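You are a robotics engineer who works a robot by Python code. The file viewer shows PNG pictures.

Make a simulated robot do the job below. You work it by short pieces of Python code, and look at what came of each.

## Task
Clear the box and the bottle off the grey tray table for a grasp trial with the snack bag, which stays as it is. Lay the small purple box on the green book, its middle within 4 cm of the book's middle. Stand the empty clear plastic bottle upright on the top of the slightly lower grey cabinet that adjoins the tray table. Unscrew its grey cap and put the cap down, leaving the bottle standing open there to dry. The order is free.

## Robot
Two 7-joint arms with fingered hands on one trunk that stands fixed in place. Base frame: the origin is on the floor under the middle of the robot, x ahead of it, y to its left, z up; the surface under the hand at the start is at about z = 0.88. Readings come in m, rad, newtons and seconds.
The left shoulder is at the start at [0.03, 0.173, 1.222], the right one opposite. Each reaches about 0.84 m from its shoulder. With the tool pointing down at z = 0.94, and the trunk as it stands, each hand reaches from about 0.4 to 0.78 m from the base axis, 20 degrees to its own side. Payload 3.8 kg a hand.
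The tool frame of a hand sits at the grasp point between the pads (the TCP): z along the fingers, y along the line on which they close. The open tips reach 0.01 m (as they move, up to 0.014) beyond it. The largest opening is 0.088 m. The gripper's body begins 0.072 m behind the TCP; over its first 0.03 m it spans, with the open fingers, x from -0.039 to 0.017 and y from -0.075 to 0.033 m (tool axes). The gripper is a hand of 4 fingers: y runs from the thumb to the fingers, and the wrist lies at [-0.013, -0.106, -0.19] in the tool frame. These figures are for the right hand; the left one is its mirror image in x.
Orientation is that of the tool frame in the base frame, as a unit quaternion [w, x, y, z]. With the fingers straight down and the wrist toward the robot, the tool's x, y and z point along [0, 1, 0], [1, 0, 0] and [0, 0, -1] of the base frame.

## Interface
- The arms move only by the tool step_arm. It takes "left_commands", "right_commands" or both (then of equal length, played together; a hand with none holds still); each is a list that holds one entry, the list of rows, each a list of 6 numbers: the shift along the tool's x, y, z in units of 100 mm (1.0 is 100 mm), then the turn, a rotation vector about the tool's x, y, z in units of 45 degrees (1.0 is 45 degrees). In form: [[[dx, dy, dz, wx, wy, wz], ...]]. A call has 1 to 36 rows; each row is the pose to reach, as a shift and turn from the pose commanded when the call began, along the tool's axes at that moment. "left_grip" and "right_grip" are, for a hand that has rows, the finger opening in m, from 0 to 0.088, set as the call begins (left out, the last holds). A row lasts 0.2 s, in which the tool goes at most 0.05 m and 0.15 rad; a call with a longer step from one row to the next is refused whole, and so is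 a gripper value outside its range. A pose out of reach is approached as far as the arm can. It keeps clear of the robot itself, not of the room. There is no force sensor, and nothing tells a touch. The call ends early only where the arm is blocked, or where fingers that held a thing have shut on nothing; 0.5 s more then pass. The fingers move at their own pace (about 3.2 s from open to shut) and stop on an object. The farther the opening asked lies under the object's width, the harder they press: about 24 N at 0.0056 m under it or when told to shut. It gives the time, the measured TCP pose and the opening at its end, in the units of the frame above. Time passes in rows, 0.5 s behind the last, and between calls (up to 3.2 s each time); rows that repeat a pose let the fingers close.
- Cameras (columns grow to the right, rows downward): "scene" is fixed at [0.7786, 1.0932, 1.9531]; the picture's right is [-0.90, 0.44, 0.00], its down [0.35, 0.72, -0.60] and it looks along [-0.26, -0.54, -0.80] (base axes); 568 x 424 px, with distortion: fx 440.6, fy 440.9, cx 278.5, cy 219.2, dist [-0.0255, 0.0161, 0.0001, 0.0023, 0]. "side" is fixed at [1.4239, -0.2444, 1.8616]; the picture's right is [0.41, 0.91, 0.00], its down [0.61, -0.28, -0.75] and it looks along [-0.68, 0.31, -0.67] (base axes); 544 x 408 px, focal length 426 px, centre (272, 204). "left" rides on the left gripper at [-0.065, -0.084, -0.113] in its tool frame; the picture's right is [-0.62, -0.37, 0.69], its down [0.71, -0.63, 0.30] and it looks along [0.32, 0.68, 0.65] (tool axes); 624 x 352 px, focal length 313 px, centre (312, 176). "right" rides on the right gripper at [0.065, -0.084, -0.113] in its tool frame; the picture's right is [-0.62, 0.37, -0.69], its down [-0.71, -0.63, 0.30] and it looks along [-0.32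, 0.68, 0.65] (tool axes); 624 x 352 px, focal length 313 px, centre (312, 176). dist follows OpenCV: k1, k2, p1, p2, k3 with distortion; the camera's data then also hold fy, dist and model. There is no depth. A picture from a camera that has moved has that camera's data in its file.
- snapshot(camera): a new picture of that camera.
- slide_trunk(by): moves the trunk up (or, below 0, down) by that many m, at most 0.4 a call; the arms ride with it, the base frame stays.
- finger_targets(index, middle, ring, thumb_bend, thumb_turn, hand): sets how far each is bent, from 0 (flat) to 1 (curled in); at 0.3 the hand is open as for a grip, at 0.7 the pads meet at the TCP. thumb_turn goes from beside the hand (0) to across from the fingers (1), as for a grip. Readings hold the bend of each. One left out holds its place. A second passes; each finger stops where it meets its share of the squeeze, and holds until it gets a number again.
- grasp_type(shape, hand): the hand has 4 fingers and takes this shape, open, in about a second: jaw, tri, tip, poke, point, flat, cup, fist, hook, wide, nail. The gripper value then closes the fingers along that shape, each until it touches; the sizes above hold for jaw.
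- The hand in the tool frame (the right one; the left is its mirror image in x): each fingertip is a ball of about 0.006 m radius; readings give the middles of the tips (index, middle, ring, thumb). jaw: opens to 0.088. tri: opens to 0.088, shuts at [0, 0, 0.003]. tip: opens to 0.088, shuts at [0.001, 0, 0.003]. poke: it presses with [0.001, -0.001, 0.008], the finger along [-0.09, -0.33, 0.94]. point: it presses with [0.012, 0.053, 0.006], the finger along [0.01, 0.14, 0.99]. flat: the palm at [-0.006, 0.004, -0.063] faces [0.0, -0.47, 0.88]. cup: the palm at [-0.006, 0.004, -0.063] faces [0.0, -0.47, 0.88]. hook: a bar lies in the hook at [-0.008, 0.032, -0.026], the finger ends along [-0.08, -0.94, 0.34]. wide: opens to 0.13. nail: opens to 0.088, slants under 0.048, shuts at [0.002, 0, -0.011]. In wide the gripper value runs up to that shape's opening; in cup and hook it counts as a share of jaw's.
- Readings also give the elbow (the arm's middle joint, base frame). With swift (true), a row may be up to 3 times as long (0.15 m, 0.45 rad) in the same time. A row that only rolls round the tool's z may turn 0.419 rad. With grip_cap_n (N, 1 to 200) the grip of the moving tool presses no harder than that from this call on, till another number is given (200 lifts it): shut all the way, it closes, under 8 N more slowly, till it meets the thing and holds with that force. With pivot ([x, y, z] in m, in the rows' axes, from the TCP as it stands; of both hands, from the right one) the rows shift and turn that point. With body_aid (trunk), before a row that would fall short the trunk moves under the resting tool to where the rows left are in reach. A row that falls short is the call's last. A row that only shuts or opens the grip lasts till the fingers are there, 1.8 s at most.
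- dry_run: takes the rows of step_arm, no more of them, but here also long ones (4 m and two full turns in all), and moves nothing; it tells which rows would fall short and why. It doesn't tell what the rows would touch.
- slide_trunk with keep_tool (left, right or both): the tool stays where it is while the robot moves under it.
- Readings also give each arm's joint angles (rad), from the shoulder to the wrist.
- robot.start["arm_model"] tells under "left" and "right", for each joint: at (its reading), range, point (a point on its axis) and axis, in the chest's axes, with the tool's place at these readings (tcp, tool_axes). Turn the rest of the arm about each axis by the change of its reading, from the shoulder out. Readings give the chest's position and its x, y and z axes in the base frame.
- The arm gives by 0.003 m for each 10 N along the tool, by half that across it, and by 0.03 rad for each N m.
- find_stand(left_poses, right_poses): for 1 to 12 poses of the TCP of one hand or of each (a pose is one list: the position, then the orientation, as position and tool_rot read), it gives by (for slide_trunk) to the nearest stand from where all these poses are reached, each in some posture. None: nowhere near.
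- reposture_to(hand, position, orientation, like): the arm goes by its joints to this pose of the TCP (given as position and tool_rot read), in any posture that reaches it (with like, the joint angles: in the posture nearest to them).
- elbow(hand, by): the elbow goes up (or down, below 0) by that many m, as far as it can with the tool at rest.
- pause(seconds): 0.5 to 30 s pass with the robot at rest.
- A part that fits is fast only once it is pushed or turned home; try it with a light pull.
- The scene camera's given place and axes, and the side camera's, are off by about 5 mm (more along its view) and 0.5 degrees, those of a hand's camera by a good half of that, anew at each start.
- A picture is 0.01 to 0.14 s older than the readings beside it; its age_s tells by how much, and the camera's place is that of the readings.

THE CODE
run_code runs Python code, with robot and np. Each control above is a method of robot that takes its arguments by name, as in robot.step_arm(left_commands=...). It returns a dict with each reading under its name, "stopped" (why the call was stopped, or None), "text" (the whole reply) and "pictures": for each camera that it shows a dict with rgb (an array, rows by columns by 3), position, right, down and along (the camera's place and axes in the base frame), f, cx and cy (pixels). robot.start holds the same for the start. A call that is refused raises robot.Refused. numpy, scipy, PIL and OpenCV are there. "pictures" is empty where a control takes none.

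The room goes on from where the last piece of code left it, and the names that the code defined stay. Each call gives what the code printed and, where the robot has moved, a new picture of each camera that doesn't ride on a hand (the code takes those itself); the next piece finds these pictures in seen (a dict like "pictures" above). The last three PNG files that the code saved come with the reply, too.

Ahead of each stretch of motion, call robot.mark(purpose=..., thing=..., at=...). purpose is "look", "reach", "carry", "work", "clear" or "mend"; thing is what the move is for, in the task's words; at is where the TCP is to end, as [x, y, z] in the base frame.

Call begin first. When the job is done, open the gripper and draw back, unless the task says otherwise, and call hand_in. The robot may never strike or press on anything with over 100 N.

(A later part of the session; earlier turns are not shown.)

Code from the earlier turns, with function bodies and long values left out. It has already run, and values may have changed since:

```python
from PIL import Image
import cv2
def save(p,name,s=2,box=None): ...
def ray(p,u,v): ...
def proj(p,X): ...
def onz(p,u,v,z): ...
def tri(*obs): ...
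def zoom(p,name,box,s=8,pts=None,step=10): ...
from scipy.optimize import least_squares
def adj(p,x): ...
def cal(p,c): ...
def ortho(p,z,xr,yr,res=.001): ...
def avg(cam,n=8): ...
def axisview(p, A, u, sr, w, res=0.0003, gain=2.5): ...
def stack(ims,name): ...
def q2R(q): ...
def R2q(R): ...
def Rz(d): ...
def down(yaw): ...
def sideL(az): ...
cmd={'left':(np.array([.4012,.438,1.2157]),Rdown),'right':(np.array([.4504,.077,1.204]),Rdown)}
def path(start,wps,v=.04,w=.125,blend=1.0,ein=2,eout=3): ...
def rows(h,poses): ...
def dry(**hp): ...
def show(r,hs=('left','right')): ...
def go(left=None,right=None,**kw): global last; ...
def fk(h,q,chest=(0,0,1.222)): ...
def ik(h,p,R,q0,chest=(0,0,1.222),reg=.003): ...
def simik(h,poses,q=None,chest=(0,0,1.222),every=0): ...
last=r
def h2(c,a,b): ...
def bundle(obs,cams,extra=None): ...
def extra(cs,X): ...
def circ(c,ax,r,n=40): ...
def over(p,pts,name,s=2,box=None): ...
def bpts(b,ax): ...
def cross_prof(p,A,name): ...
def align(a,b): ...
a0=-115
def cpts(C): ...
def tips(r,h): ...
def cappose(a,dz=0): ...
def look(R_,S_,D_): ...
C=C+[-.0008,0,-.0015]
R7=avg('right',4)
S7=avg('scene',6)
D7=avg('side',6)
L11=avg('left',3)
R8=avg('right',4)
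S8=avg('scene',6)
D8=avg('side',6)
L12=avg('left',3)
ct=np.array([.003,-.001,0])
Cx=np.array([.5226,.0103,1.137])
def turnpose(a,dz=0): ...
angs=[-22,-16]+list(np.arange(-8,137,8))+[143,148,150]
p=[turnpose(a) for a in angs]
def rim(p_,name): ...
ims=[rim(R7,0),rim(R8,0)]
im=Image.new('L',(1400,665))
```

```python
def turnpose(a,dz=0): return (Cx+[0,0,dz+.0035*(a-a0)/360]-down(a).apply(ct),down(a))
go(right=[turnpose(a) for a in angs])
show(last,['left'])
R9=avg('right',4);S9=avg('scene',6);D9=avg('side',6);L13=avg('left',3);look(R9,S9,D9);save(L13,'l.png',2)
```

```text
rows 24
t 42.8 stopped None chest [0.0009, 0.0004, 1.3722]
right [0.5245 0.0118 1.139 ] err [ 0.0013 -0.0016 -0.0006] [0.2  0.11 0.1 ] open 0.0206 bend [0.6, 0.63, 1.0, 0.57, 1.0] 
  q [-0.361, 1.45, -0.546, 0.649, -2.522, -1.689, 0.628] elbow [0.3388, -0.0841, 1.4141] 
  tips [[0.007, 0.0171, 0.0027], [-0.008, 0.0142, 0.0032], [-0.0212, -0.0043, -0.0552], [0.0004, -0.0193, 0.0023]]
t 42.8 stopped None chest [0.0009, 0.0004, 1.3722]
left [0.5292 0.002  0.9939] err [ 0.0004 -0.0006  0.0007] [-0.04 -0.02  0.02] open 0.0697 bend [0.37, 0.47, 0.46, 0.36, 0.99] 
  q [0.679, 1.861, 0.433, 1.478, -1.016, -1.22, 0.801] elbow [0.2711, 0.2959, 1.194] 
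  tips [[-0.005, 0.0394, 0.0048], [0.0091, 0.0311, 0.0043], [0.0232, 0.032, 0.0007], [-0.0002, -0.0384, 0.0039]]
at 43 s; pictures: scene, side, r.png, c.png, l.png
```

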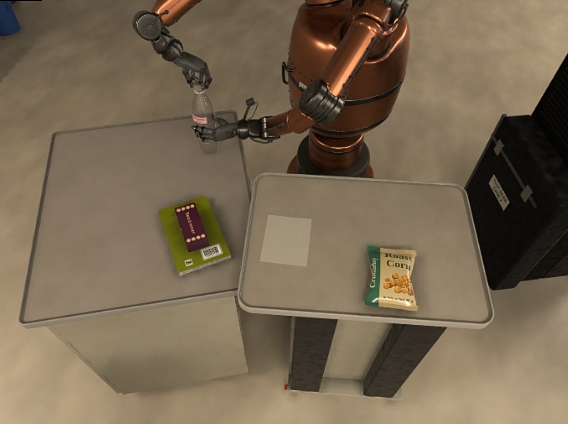

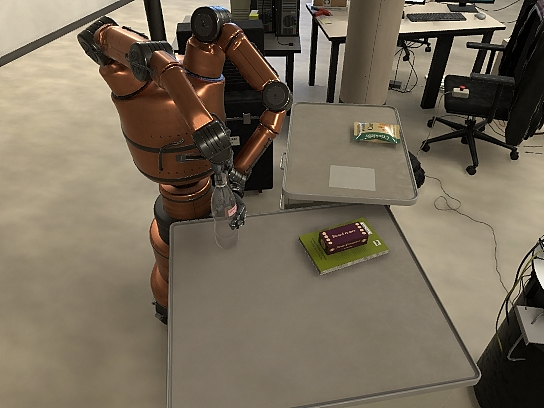

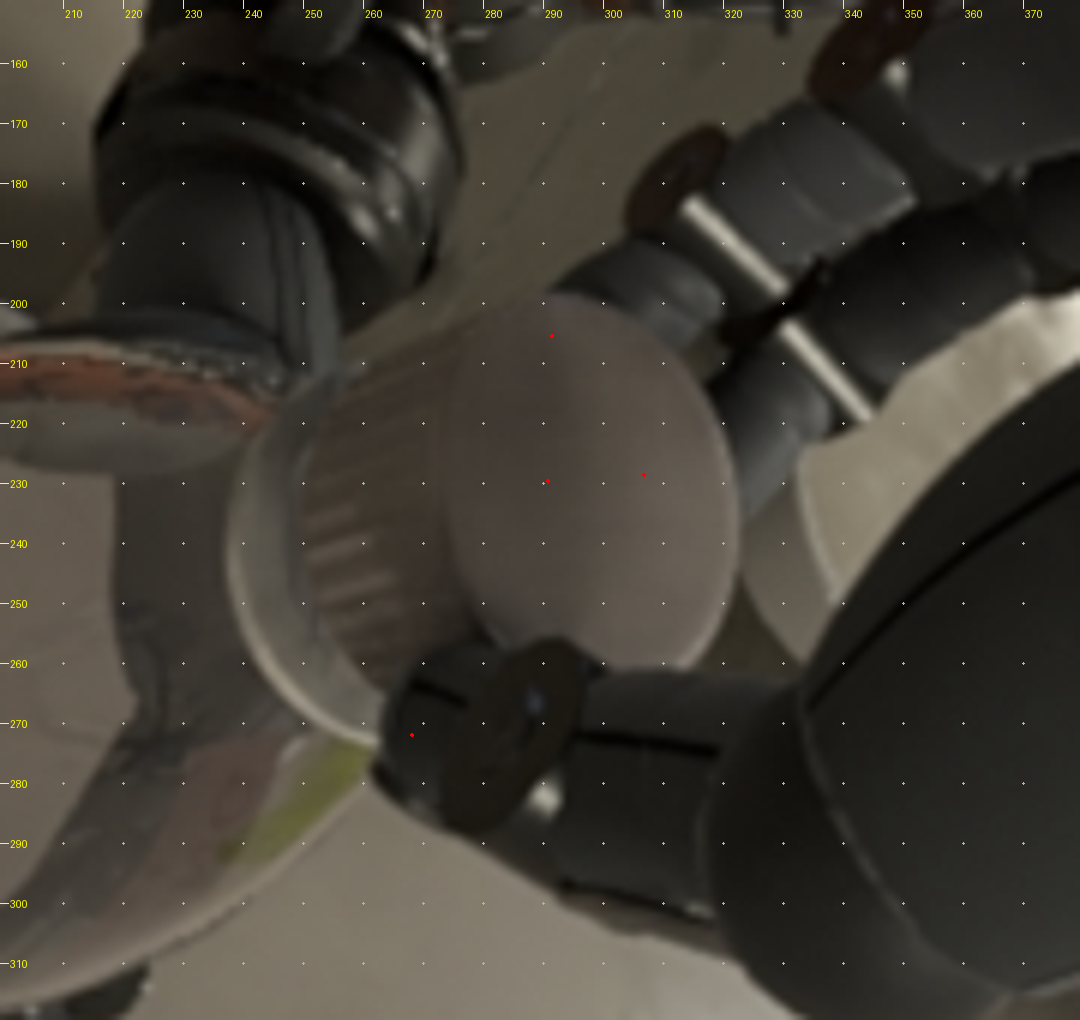

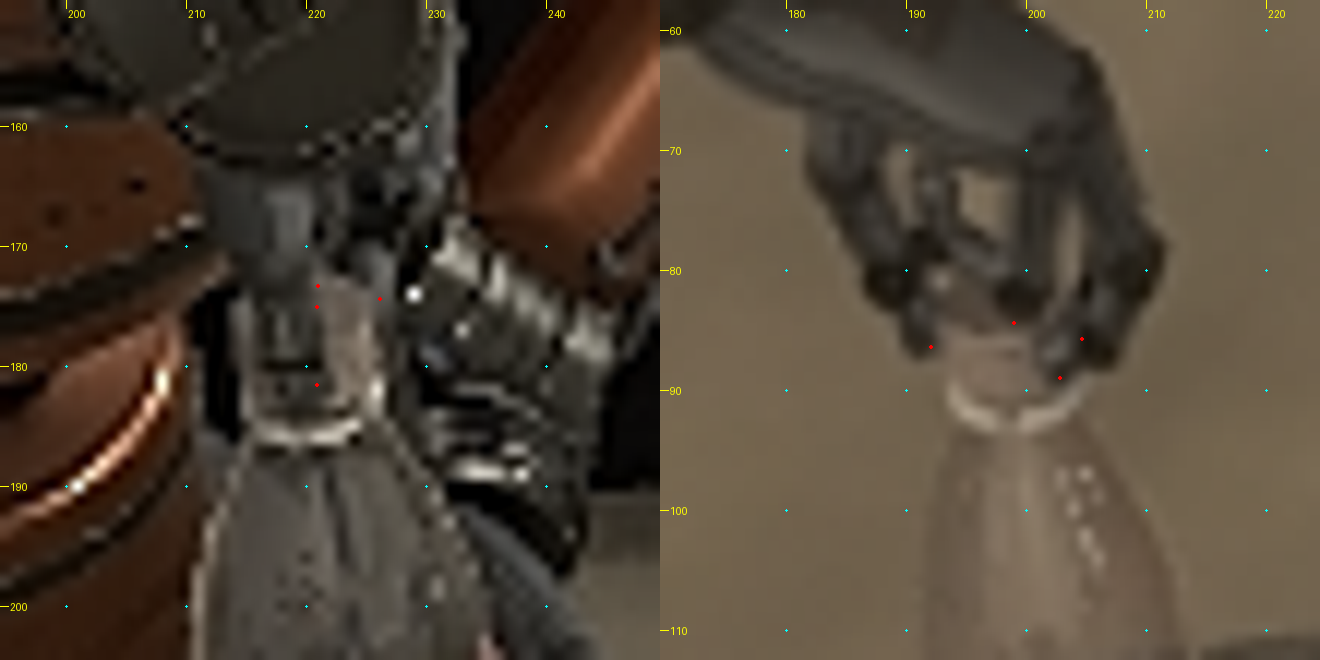

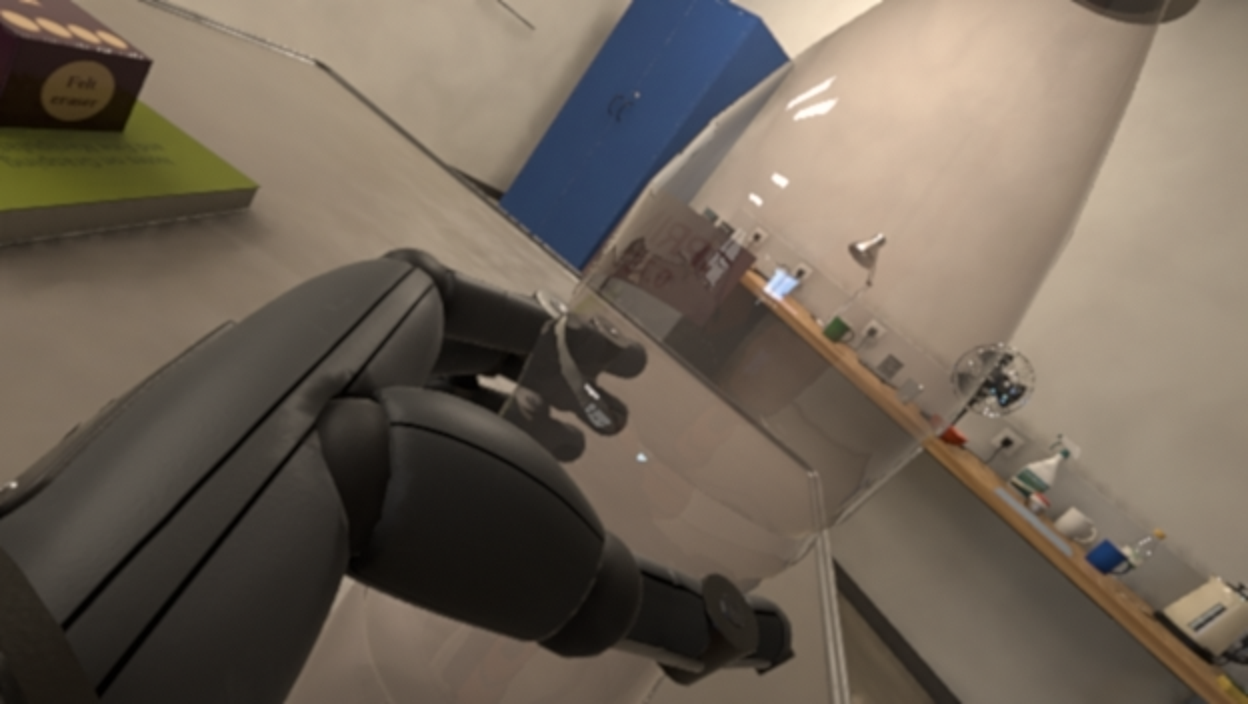

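```python
Cx=Cx+[-.001,.0012,0]
p=[turnpose(154),turnpose(160,.0005),turnpose(164,.002),turnpose(165,.004)]
r=dry(right=p+[turnpose(165,.03)])
if 'every row is in reach' in r['text']:
    go(right=p);show(last,['left'])
    R10=avg('right',4);S10=avg('scene',6);D10=avg('side',6);L14=avg('left',3);look(R10,S10,D10);save(L14,'l.png',2)
```

```text
every row is in reach
right fingertips at the last pose, as now bent (base frame): [[0.503, 0.012, 1.167], [0.51, 0.025, 1.167], [0.53, 0.033, 1.225], [0.54, 0.009, 1.168]]
rows 4
t 44.0 stopped None chest [0.0009, 0.0003, 1.3722]
right [0.5221 0.0141 1.1435] err [ 0.0007 -0.0006 -0.0002] [ 0.16 -0.02  0.05] open 0.0204 bend [0.6, 0.63, 1.0, 0.6, 1.0] 
  q [-0.335, 1.581, -0.56, 0.354, -2.597, -1.897, 0.511] elbow [0.3386, -0.0814, 1.3737] 
  tips [[0.007, 0.0171, 0.0027], [-0.008, 0.0142, 0.0032], [-0.0212, -0.0043, -0.0552], [-0.0003, -0.0197, 0.0017]]
t 44.0 stopped None chest [0.0009, 0.0003, 1.3722]
left [0.5301 0.0012 0.9963] err [ 0.0013 -0.0014  0.0031] [-0.01 -0.13  0.13] open 0.0687 bend [0.39, 0.47, 0.45, 0.36, 0.99] 
  q [0.679, 1.859, 0.435, 1.482, -1.016, -1.22, 0.799] elbow [0.2756, 0.3001, 1.1964] 
  tips [[-0.0061, 0.0389, 0.0051], [0.0106, 0.0313, 0.0041], [0.022, 0.0329, 0.0011], [-0.0008, -0.0376, 0.004]]
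at 44 s; pictures: scene, side, r.png, c.png, l.png
```

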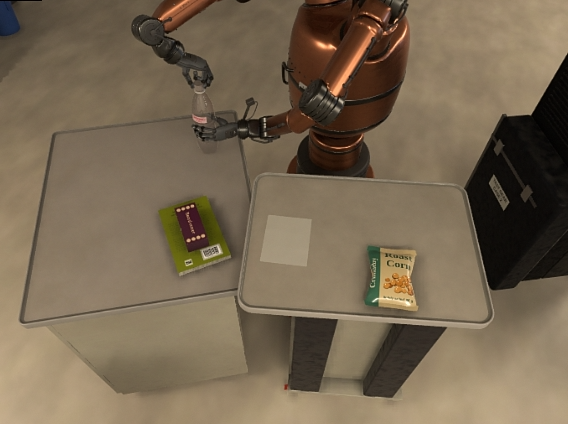

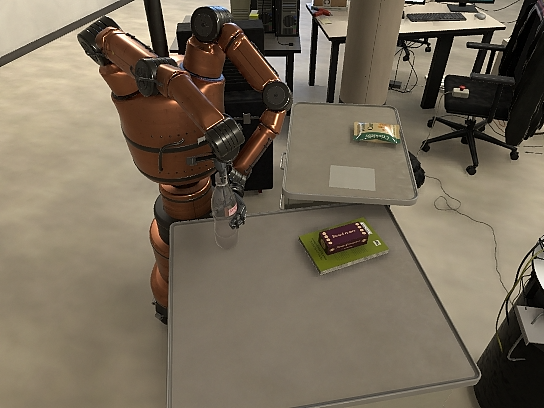

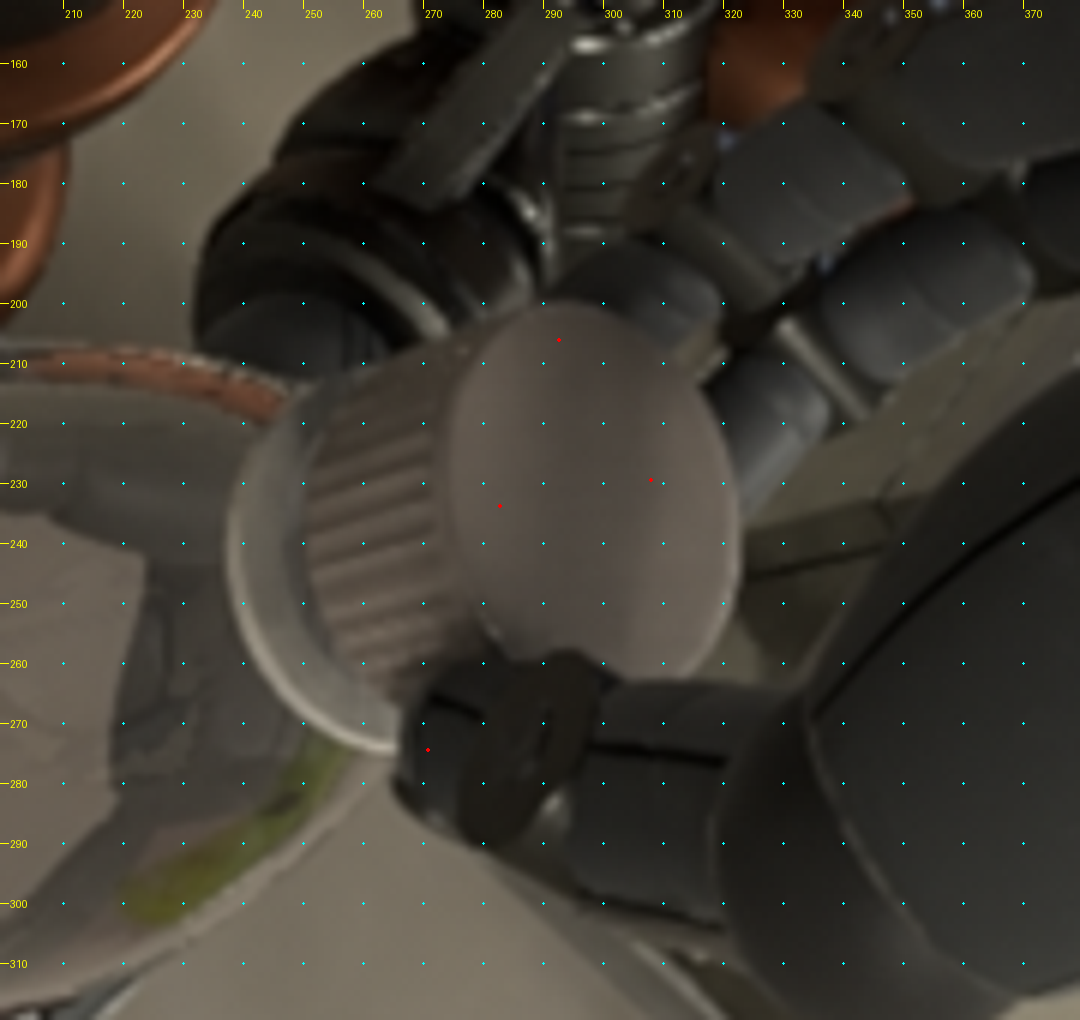

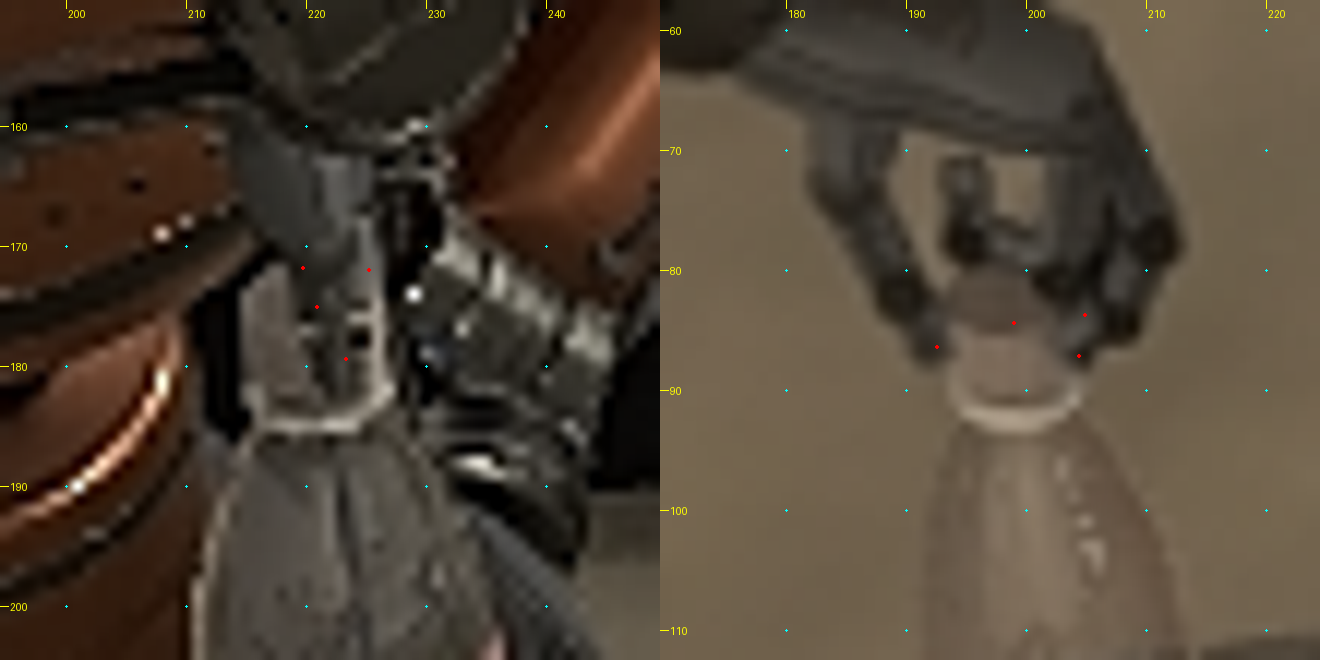

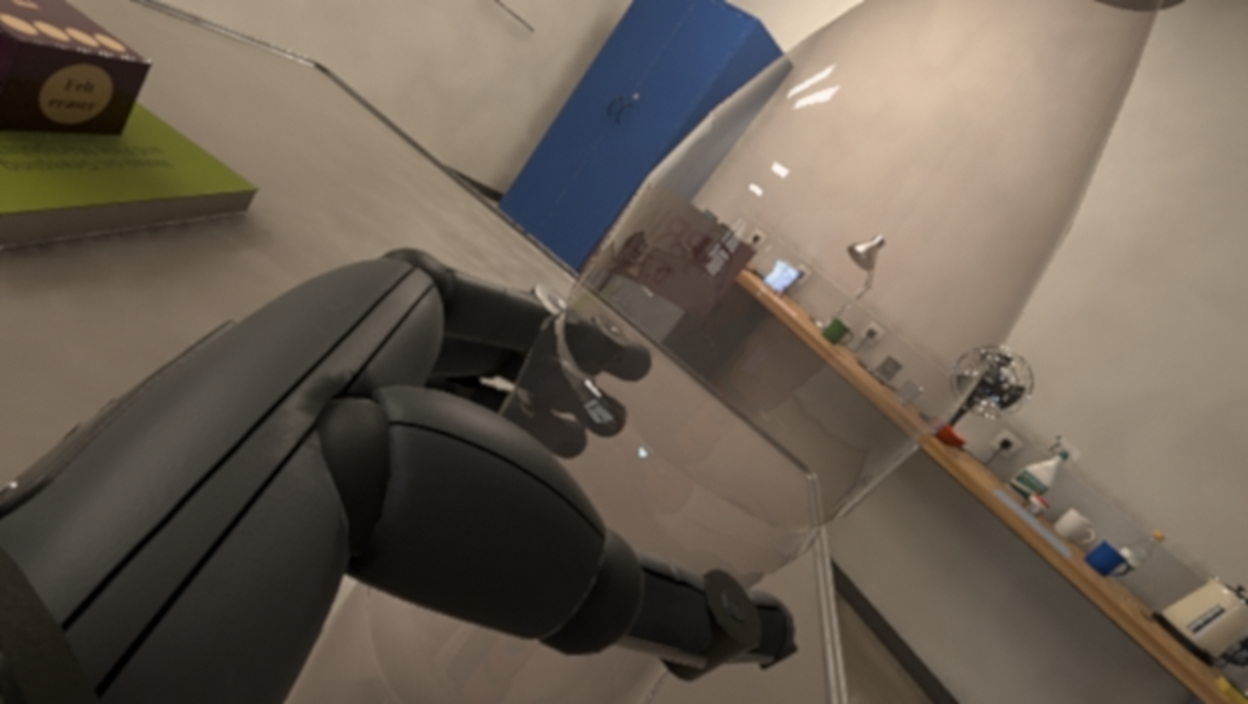

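```python
def rows(h,poses):
    p0,R0_=cmd[h];out=[];prev=np.zeros(3)
    for p,R in poses:
        v=(R0_.inv()*R).as_rotvec();n=np.linalg.norm(v)
        if n>1e-6:
            v2=v*(1-2*np.pi/n)
            if np.linalg.norm(v2-prev)<np.linalg.norm(v-prev): v=v2
        prev=v;out.append([round(float(x),6) for x in np.r_[R0_.inv().apply(p-p0)*10,v/(np.pi/4)]])
    return [out]
Pc=np.array([.5224,.0108,1.139])
back=[165,165,165,160,150]+list(np.linspace(135,-92,14))+[-104,-112,-115]
p=[(Pc,down(a)) for a in back]
r=dry(right=p)
if 'every row is in reach' in r['text']:
    robot.mark(purpose='work',thing='grey cap',at=Pc.tolist())
    go(right=[turnpose(165,-.0003)])
    go(right=p,right_grip=.054);show(last,['left'])
    R11=avg('right',4);S11=avg('scene',6);D11=avg('side',6);L15=avg('left',3);look(R11,S11,D11);save(L15,'l.png',2)
```

```text
every row is in reach
right fingertips at the last pose, as now bent (base frame): [[0.521, -0.008, 1.137], [0.509, 0.001, 1.137], [0.505, 0.023, 1.195], [0.529, 0.028, 1.138]]
rows 1
t 44.5 stopped None chest [0.0008, 0.0005, 1.3721]
right [0.5219 0.0145 1.1399] err [ 0.0005 -0.0002  0.0005] [0.25 0.05 0.05] open 0.0203 bend [0.6, 0.63, 1.0, 0.6, 1.0] 
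  q [-0.337, 1.581, -0.56, 0.367, -2.595, -1.888, 0.508] elbow [0.3389, -0.0778, 1.3716] 
  tips [[0.007, 0.0171, 0.0027], [-0.008, 0.0142, 0.0032], [-0.0212, -0.0043, -0.0552], [-0.0026, -0.0182, 0.0023]]
rows 22
t 49.3 stopped None chest [0.0015, 0.0002, 1.3713]
right [0.5239 0.0098 1.1403] err [ 0.0015 -0.001   0.0013] [-0.04  0.36 -0.18] open 0.0545 bend [0.45, 0.45, 0.95, 0.45, 1.0] 
  q [-0.744, 1.574, -0.897, 0.775, 0.19, 1.621, 2.342] elbow [0.2881, 0.0212, 1.4204] 
  tips [[0.0078, 0.0328, 0.0046], [-0.0078, 0.0329, 0.0027], [-0.0209, -0.0061, -0.0461], [0.0003, -0.034, 0.0033]]
t 49.3 stopped None chest [0.0015, 0.0002, 1.3713]
left [0.5301 0.0025 0.9935] err [ 0.0013 -0.0001  0.0003] [ 0.11  0.09 -0.04] open 0.069 bend [0.38, 0.47, 0.45, 0.36, 0.99] 
  q [0.679, 1.862, 0.433, 1.477, -1.016, -1.216, 0.803] elbow [0.2715, 0.2984, 1.1941] 
  tips [[-0.0052, 0.0382, 0.0046], [0.0092, 0.0309, 0.0039], [0.0224, 0.0329, 0.0009], [0.0002, -0.0386, 0.0042]]
at 49 s; pictures: scene, side, r.png, c.png, l.png
```

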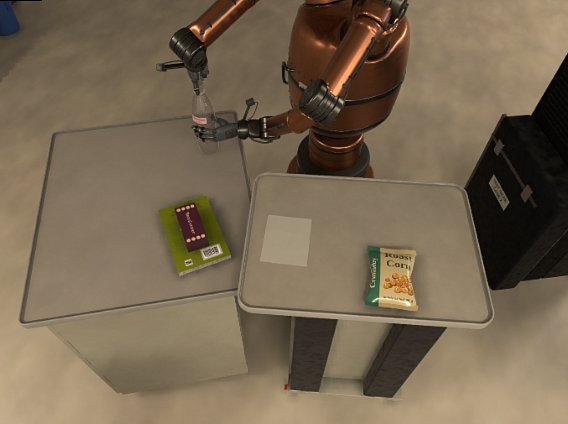

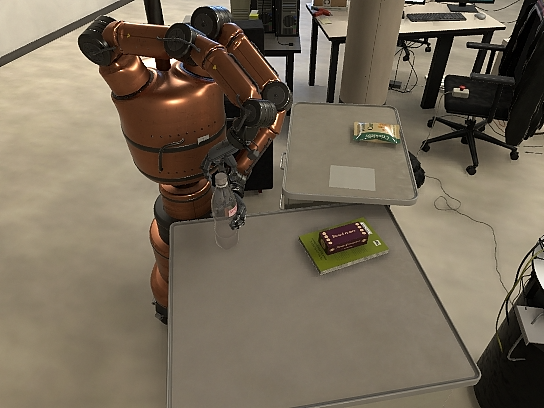

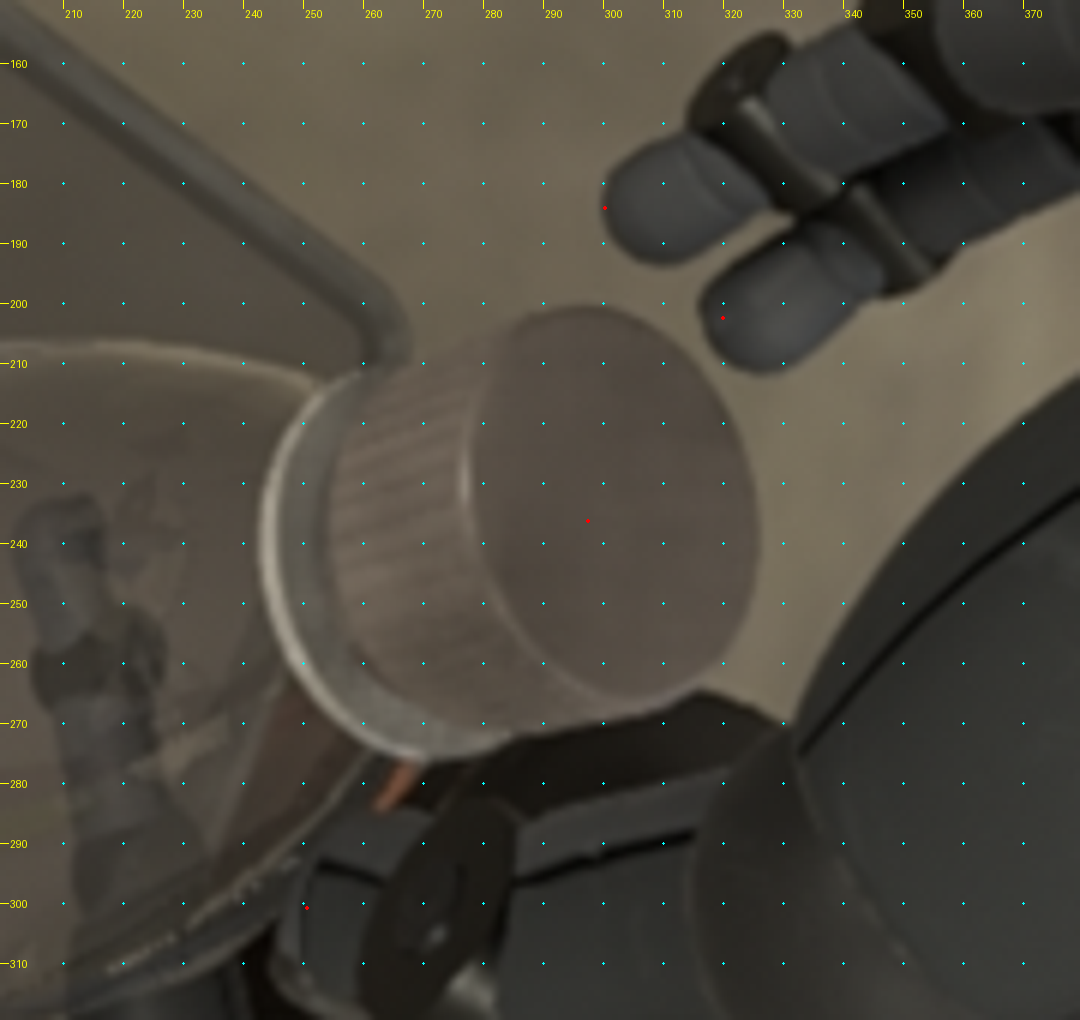

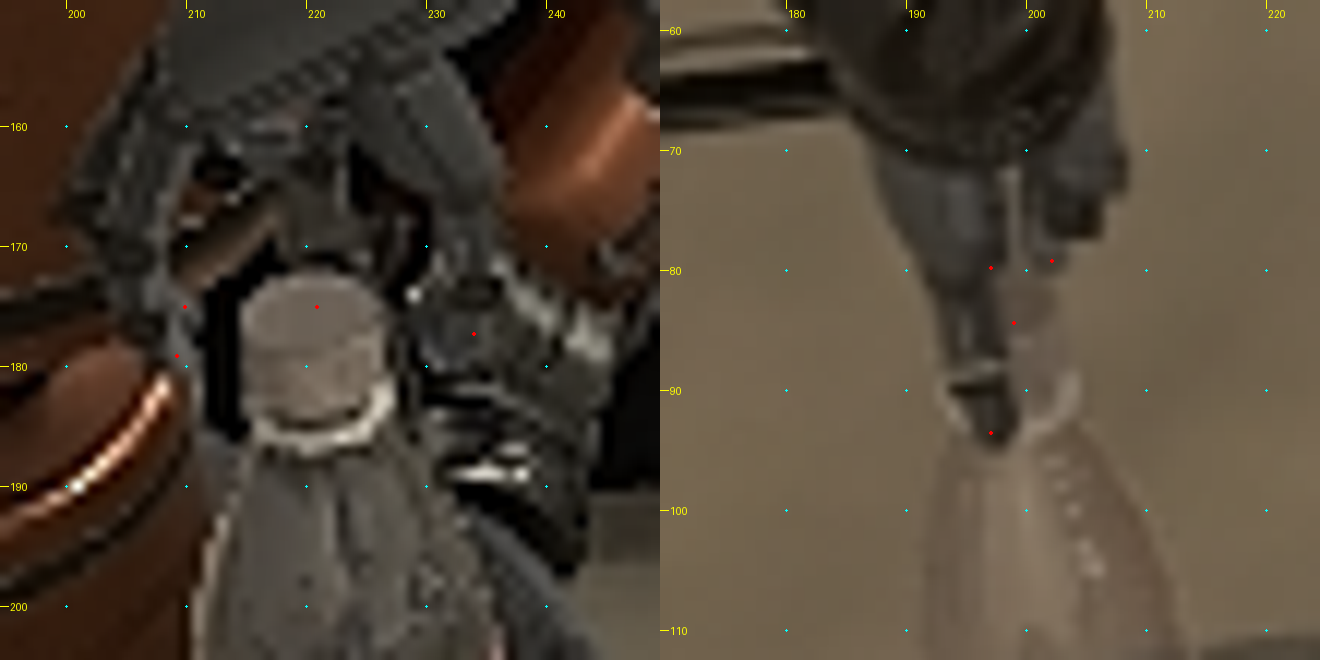

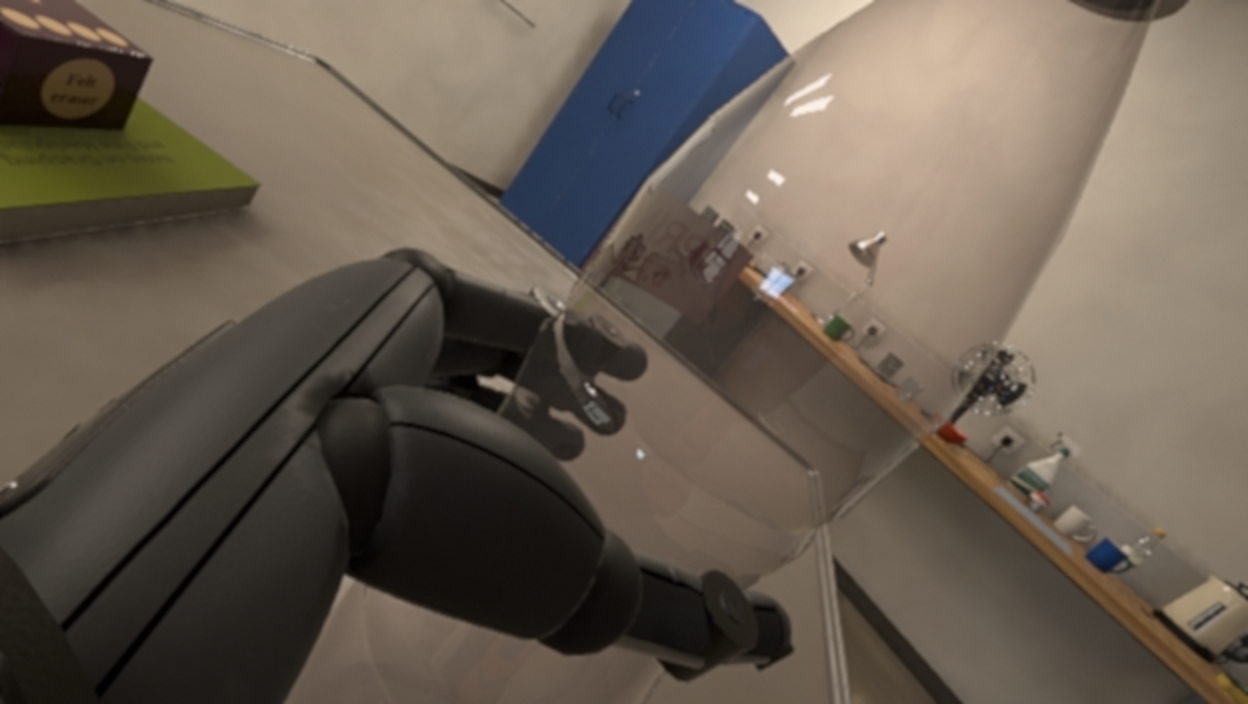

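```python
go(right=[cmd['right']],right_grip=0.0,grip_cap_n=16)
T=np.array(last['right_fingertips'])[[0,1,3],:2]
cc=np.linalg.solve(2*(T[1:]-T[0]),(T[1:]**2).sum(1)-(T[0]**2).sum());print('centre',cc)
ct=np.array([.0012,-.0007,0]);Cx=Pc+down(a0).apply(ct);print(Cx)
def turnpose(a,dz=0): return (Cx+[0,0,dz+.003*(a-a0)/360]-down(a).apply(ct),down(a))
angs=[-112,-106]+list(np.arange(-98,-1,8))+[4,8,10]
p=[turnpose(a,.0035*np.clip((a+20)/30,0,1)) for a in angs]
r=dry(right=p)
if 'every row is in reach' in r['text'] and np.linalg.norm(cc)<.006:
    go(right=p);show(last,['left'])
    R12=avg('right',4);S12=avg('scene',6);D12=avg('side',6);L16=avg('left',3);look(R12,S12,D12);save(L16,'l.png',2)
```

```text
rows 1
t 51.2 stopped None chest [0.0014, 0.0003, 1.3713]
right [0.5239 0.01   1.1403] err [ 0.0015 -0.0008  0.0013] [-0.01  0.47  0.18] open 0.0226 bend [0.6, 0.61, 0.98, 0.6, 1.0] 
  q [-0.745, 1.574, -0.897, 0.777, 0.188, 1.62, 2.34] elbow [0.2855, 0.0211, 1.4198] 
  tips [[0.007, 0.0164, 0.0039], [-0.0084, 0.0156, 0.0026], [-0.0209, -0.0058, -0.0495], [-0.0009, -0.0199, 0.0021]]
centre [ 0.0002 -0.0011]
[0.5238 0.0109 1.139 ]
every row is in reach
right fingertips at the last pose, as now bent (base frame): [[0.54, 0.019, 1.14], [0.542, 0.004, 1.141], [0.522, -0.012, 1.194], [0.505, 0.005, 1.142]]
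rows 18
t 55.7 stopped None chest [0.0014, 0.0002, 1.3713]
right [0.5251 0.0094 1.1433] err [ 0.0004 -0.0005 -0.0002] [ 0.01 -0.16 -0.34] open 0.0215 bend [0.6, 0.61, 1.0, 0.58, 1.0] 
  q [-0.89, 1.077, -0.744, 1.883, -0.681, -0.19, 1.047] elbow [0.2342, -0.0167, 1.5706] 
  tips [[0.008, 0.0168, 0.004], [-0.0084, 0.0156, 0.0026], [-0.0212, -0.0027, -0.0555], [-0.0008, -0.0206, 0.0023]]
t 55.7 stopped None chest [0.0014, 0.0002, 1.3713]
left [0.5299 0.0025 0.9936] err [ 0.0011 -0.0001  0.0004] [-0.    0.05  0.06] open 0.0679 bend [0.39, 0.46, 0.45, 0.37, 0.99] 
  q [0.679, 1.862, 0.433, 1.477, -1.016, -1.216, 0.805] elbow [0.2715, 0.2984, 1.1941] 
  tips [[-0.005, 0.0384, 0.0051], [0.0092, 0.0309, 0.0039], [0.0224, 0.0329, 0.0009], [0.0002, -0.0373, 0.004]]
at 56 s; pictures: scene, side, r.png, c.png, l.png
```

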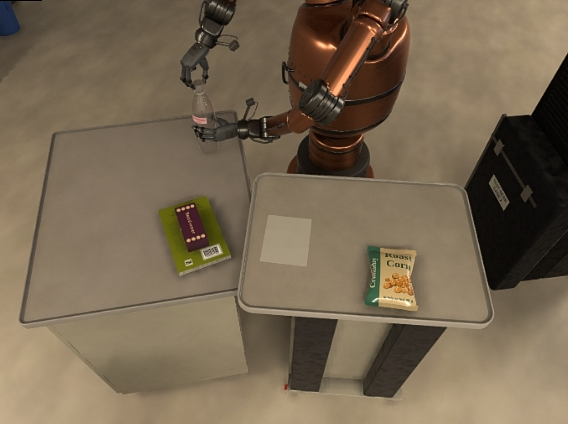

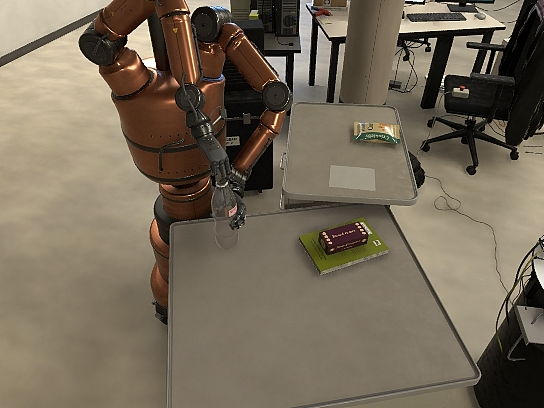

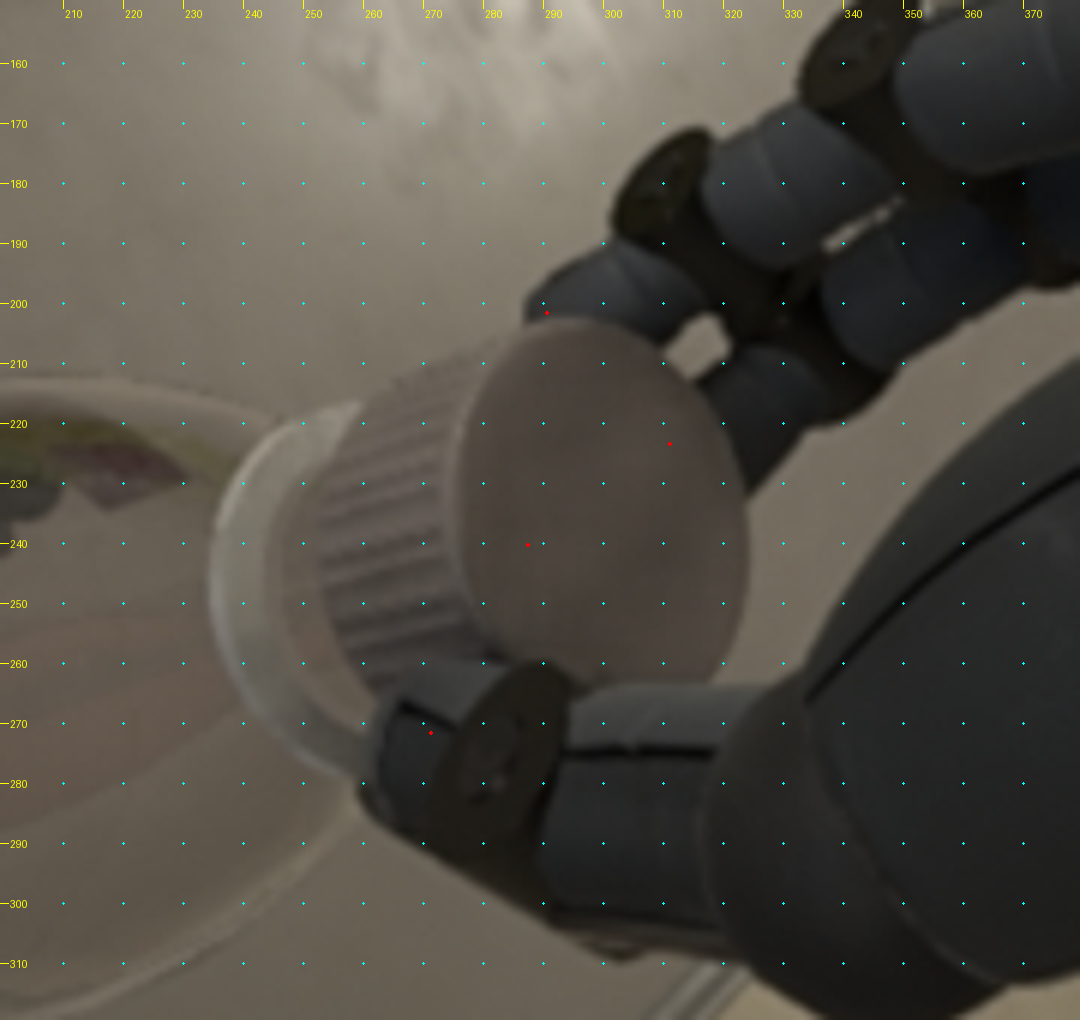

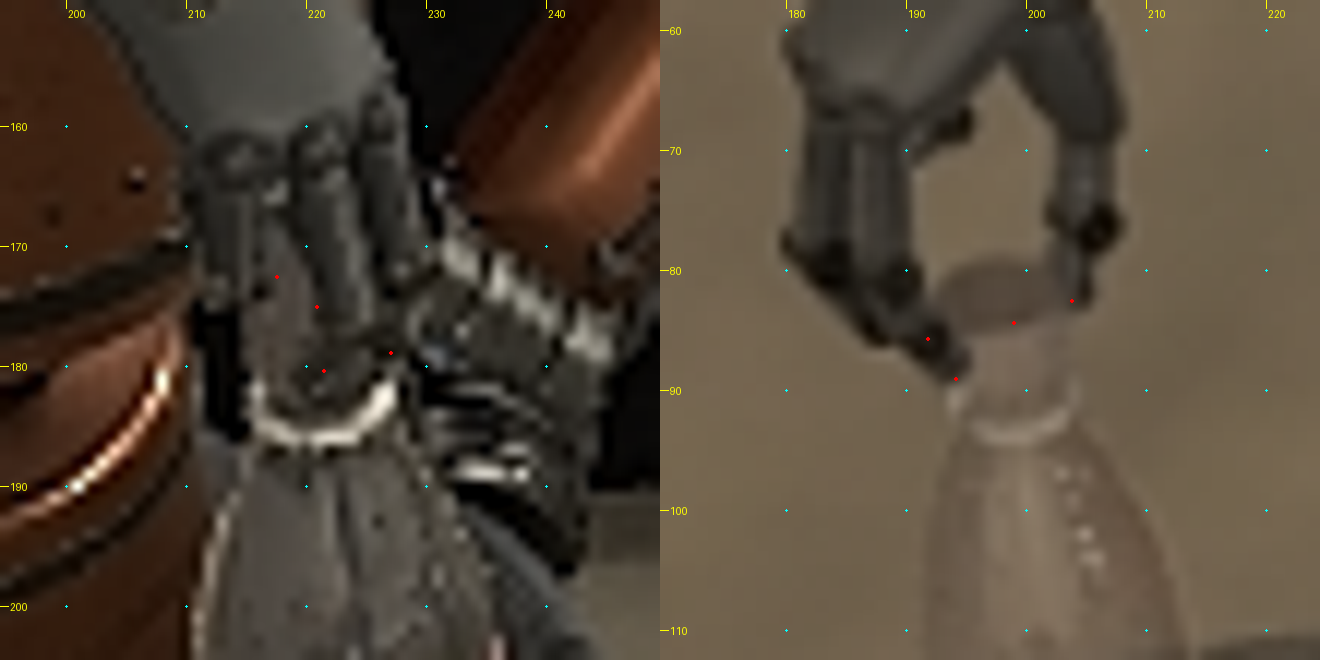

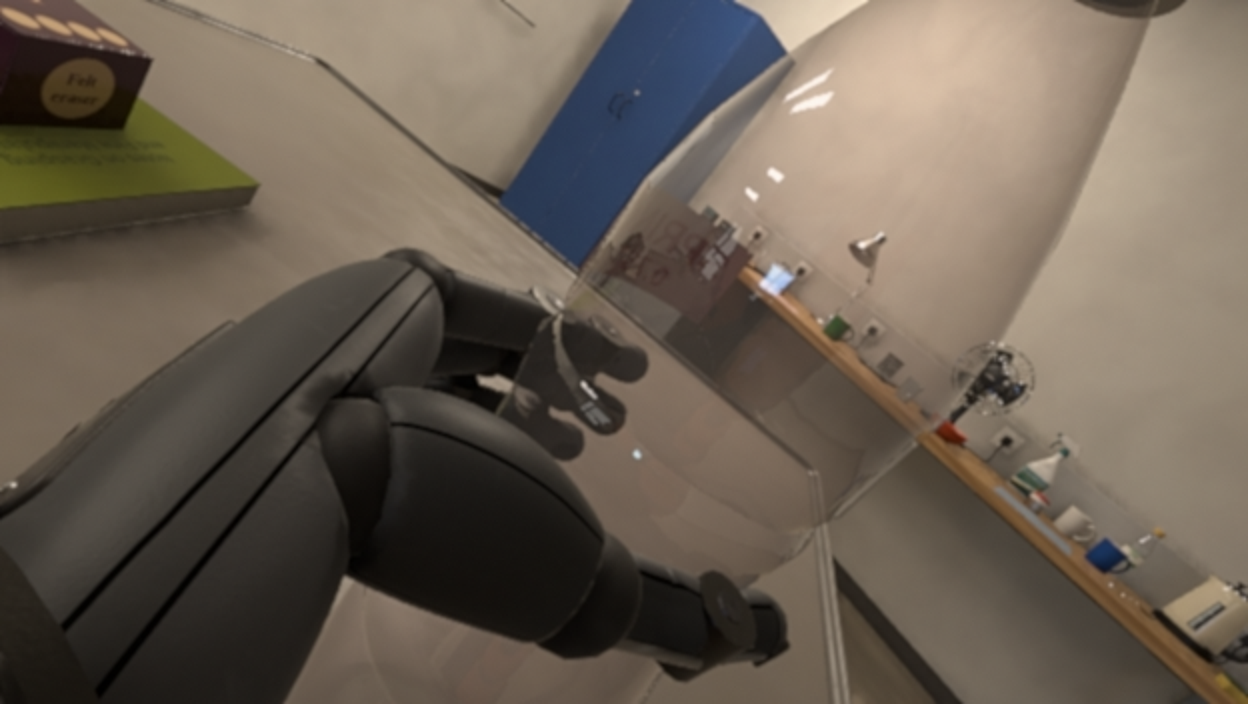

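```python
tp=np.array(last['right_position'])
def ext(c,r): uv=proj(R12,circ(c,[0,0,1],r,120));return uv[:,0].min(),uv[:,0].max(),uv[:,1].min()
def f(x):
    c=np.array([x[0],x[1],x[2]]);a=ext(c,.0155);b=ext(c-[0,0,x[3]],.0155)
    return [a[0]-273.5,a[1]-324.3,a[2]-202,b[0]-252.5,(x[0]-tp[0]+.001)/.002,(x[1]-tp[1]-.0005)/.002]
s=least_squares(f,np.r_[tp+[0,0,.005],.017]);print(s.x[:3]-tp,s.x[3],s.fun)
zc=.881+.0125
spot=np.array([.61,-.10,zc]);c0=cmd['right'][0]
p=[(c0+[0,0,d],cmd['right'][1]) for d in (.004,.012)]
p+=path(p[-1],[(c0+[0,0,.05],down(12)),(np.r_[.605,-.095,1.15],down(52)),(spot+[0,0,.1],down(60)),(spot+[0,0,.008],down(60))],v=.035,w=.13,blend=.8,ein=1,eout=3)+[(spot+[0,0,.003],down(60)),(spot,down(60))]
for a,R in p: print(a,np.linalg.norm(a[:2]-Cx[:2]).round(3),a+R.apply([.065,-.084,-.113]))
r=dry(right=p)
```

```text
[-0.0023  0.0002  0.0078] 0.016273582174985018 [ 0.5627 -0.5891 -0.1018 -0.     -0.6388 -0.1321]
[0.5247 0.0099 1.1475] 0.001 [0.4307 0.0593 1.2605]
[0.5247 0.0099 1.1555] 0.001 [0.4307 0.0593 1.2685]
[0.5253 0.0091 1.1728] 0.002 [0.4302 0.0565 1.2858]
[ 0.5367 -0.0058  1.1863] 0.021 [0.4367 0.0302 1.2993]
[ 0.5514 -0.025   1.1791] 0.045 [ 0.4477 -0.0021  1.2921]
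[ 0.5662 -0.0443  1.171 ] 0.07 [ 0.4604 -0.0349  1.284 ]
[ 0.581  -0.0636  1.163 ] 0.094 [ 0.4748 -0.0679  1.276 ]
[ 0.5956 -0.0828  1.1536] 0.118 [ 0.4909 -0.1006  1.2666]
[ 0.6053 -0.0951  1.1263] 0.134 [ 0.5028 -0.123   1.2393]
[ 0.6069 -0.0969  1.0917] 0.136 [ 0.5054 -0.1283  1.2047]
[ 0.608  -0.098   1.0572] 0.138 [ 0.5075 -0.1326  1.1702]
[ 0.6091 -0.0991  1.0226] 0.139 [ 0.5097 -0.1367  1.1356]
[ 0.6098 -0.0998  0.988 ] 0.14 [ 0.5113 -0.1396  1.101 ]
[ 0.61   -0.1     0.9534] 0.14 [ 0.5117 -0.1402  1.0664]
[ 0.61   -0.1     0.9275] 0.14 [ 0.5117 -0.1402  1.0405]
[ 0.61   -0.1     0.9102] 0.14 [ 0.5117 -0.1402  1.0232]
[ 0.61   -0.1     0.9015] 0.14 [ 0.5117 -0.1402  1.0145]
[ 0.61   -0.1     0.8965] 0.14 [ 0.5117 -0.1402  1.0095]
[ 0.61   -0.1     0.8935] 0.14 [ 0.5117 -0.1402  1.0065]
every row is in reach
right fingertips at the last pose, as now bent (base frame): [[0.611, -0.082, 0.89], [0.625, -0.091, 0.891], [0.626, -0.114, 0.949], [0.599, -0.119, 0.891]]
at 56 s; pictures: scene, side
```

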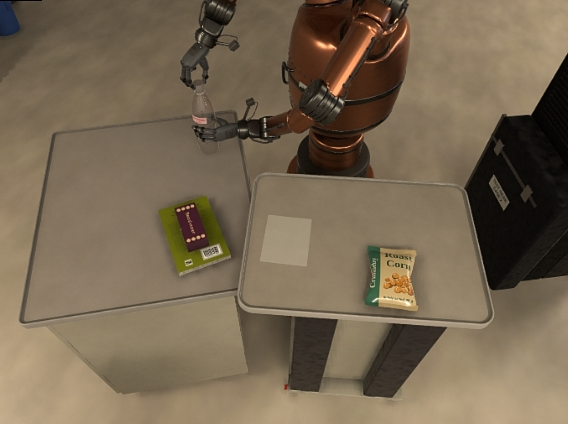

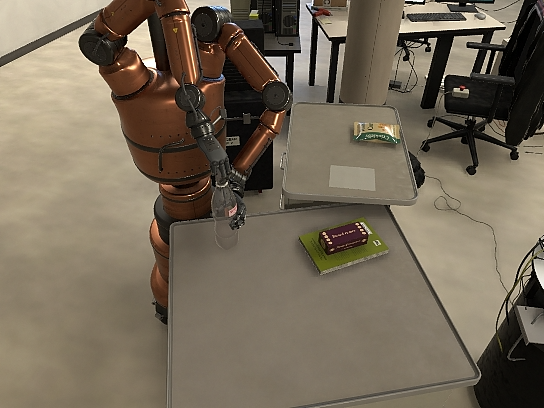

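```python
spot=np.array([.61,-.10,.8915])
robot.mark(purpose='carry',thing='grey cap',at=spot.tolist())
go(right=[(c0+[0,0,d],cmd['right'][1]) for d in (.004,.012)])
print(last['left_position'])
if last['left_position'][2]<.9955 and last['right_opening']>.018 and not last['stopped']:
    p=path(cmd['right'],[(c0+[0,0,.055],down(12)),(np.r_[.605,-.095,1.16],down(52)),(spot+[0,0,.1],down(60)),(spot+[0,0,.008],down(60))],v=.035,w=.13,blend=.8,ein=1,eout=3)+[(spot+[0,0,.003],down(60)),(spot,down(60))]
    go(right=p)
show(last,['left'])
R13=avg('right',4);S13=avg('scene',6);D13=avg('side',6);L17=avg('left',3);save(R13,'r.png',2);save(L17,'l.png',2)
b5=np.array([.523,.008,.881]);ez=np.array([0,0,1.])
a,n1=axisview(S13,b5,ez,(-.06,.3),.06);b,n2=axisview(D13,b5,ez,(-.06,.3),.06);stack([a,b],'a.png')
```

```text
rows 2
t 56.6 stopped None chest [0.0013, 0.0001, 1.3713]
right [0.5251 0.0089 1.1556] err [ 0.0004 -0.001   0.0001] [ 0.01 -0.16 -0.34] open 0.0212 bend [0.6, 0.61, 1.0, 0.58, 1.0] 
  q [-0.887, 1.035, -0.73, 1.89, -0.698, -0.159, 1.038] elbow [0.2336, -0.024, 1.5769] 
  tips [[0.0075, 0.0161, 0.004], [-0.0069, 0.0161, 0.0032], [-0.0212, -0.0027, -0.0555], [-0.0008, -0.0206, 0.0023]]
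[0.5299, 0.0025, 0.9936]
rows 18
t 60.5 stopped None chest [0.0014, 0.0002, 1.3713]
right [ 0.6086 -0.0999  0.8951] err [-0.0014  0.0001  0.0036] [-0.19  0.17 -0.02] open 0.0205 bend [0.6, 0.61, 1.0, 0.58, 1.0] 
  q [0.494, 1.834, 0.904, 0.649, -0.878, 0.654, -1.187] elbow [0.3103, -0.2516, 1.2337] 
  tips [[0.0065, 0.0167, 0.0042], [-0.0082, 0.0158, 0.0019], [-0.0212, -0.0027, -0.0555], [-0.0008, -0.0206, 0.0023]]
t 60.5 stopped None chest [0.0014, 0.0002, 1.3713]
left [0.53   0.0026 0.9935] err [0.0012 0.     0.0003] [-0.    0.05  0.06] open 0.0678 bend [0.39, 0.46, 0.45, 0.37, 0.99] 
  q [0.679, 1.862, 0.433, 1.477, -1.016, -1.216, 0.803] elbow [0.2715, 0.2984, 1.1941] 
  tips [[-0.005, 0.0384, 0.0051], [0.0092, 0.0309, 0.0039], [0.0224, 0.0329, 0.0009], [0.0008, -0.0377, 0.0043]]
at 60 s; pictures: scene, side, r.png, l.png, a.png
```

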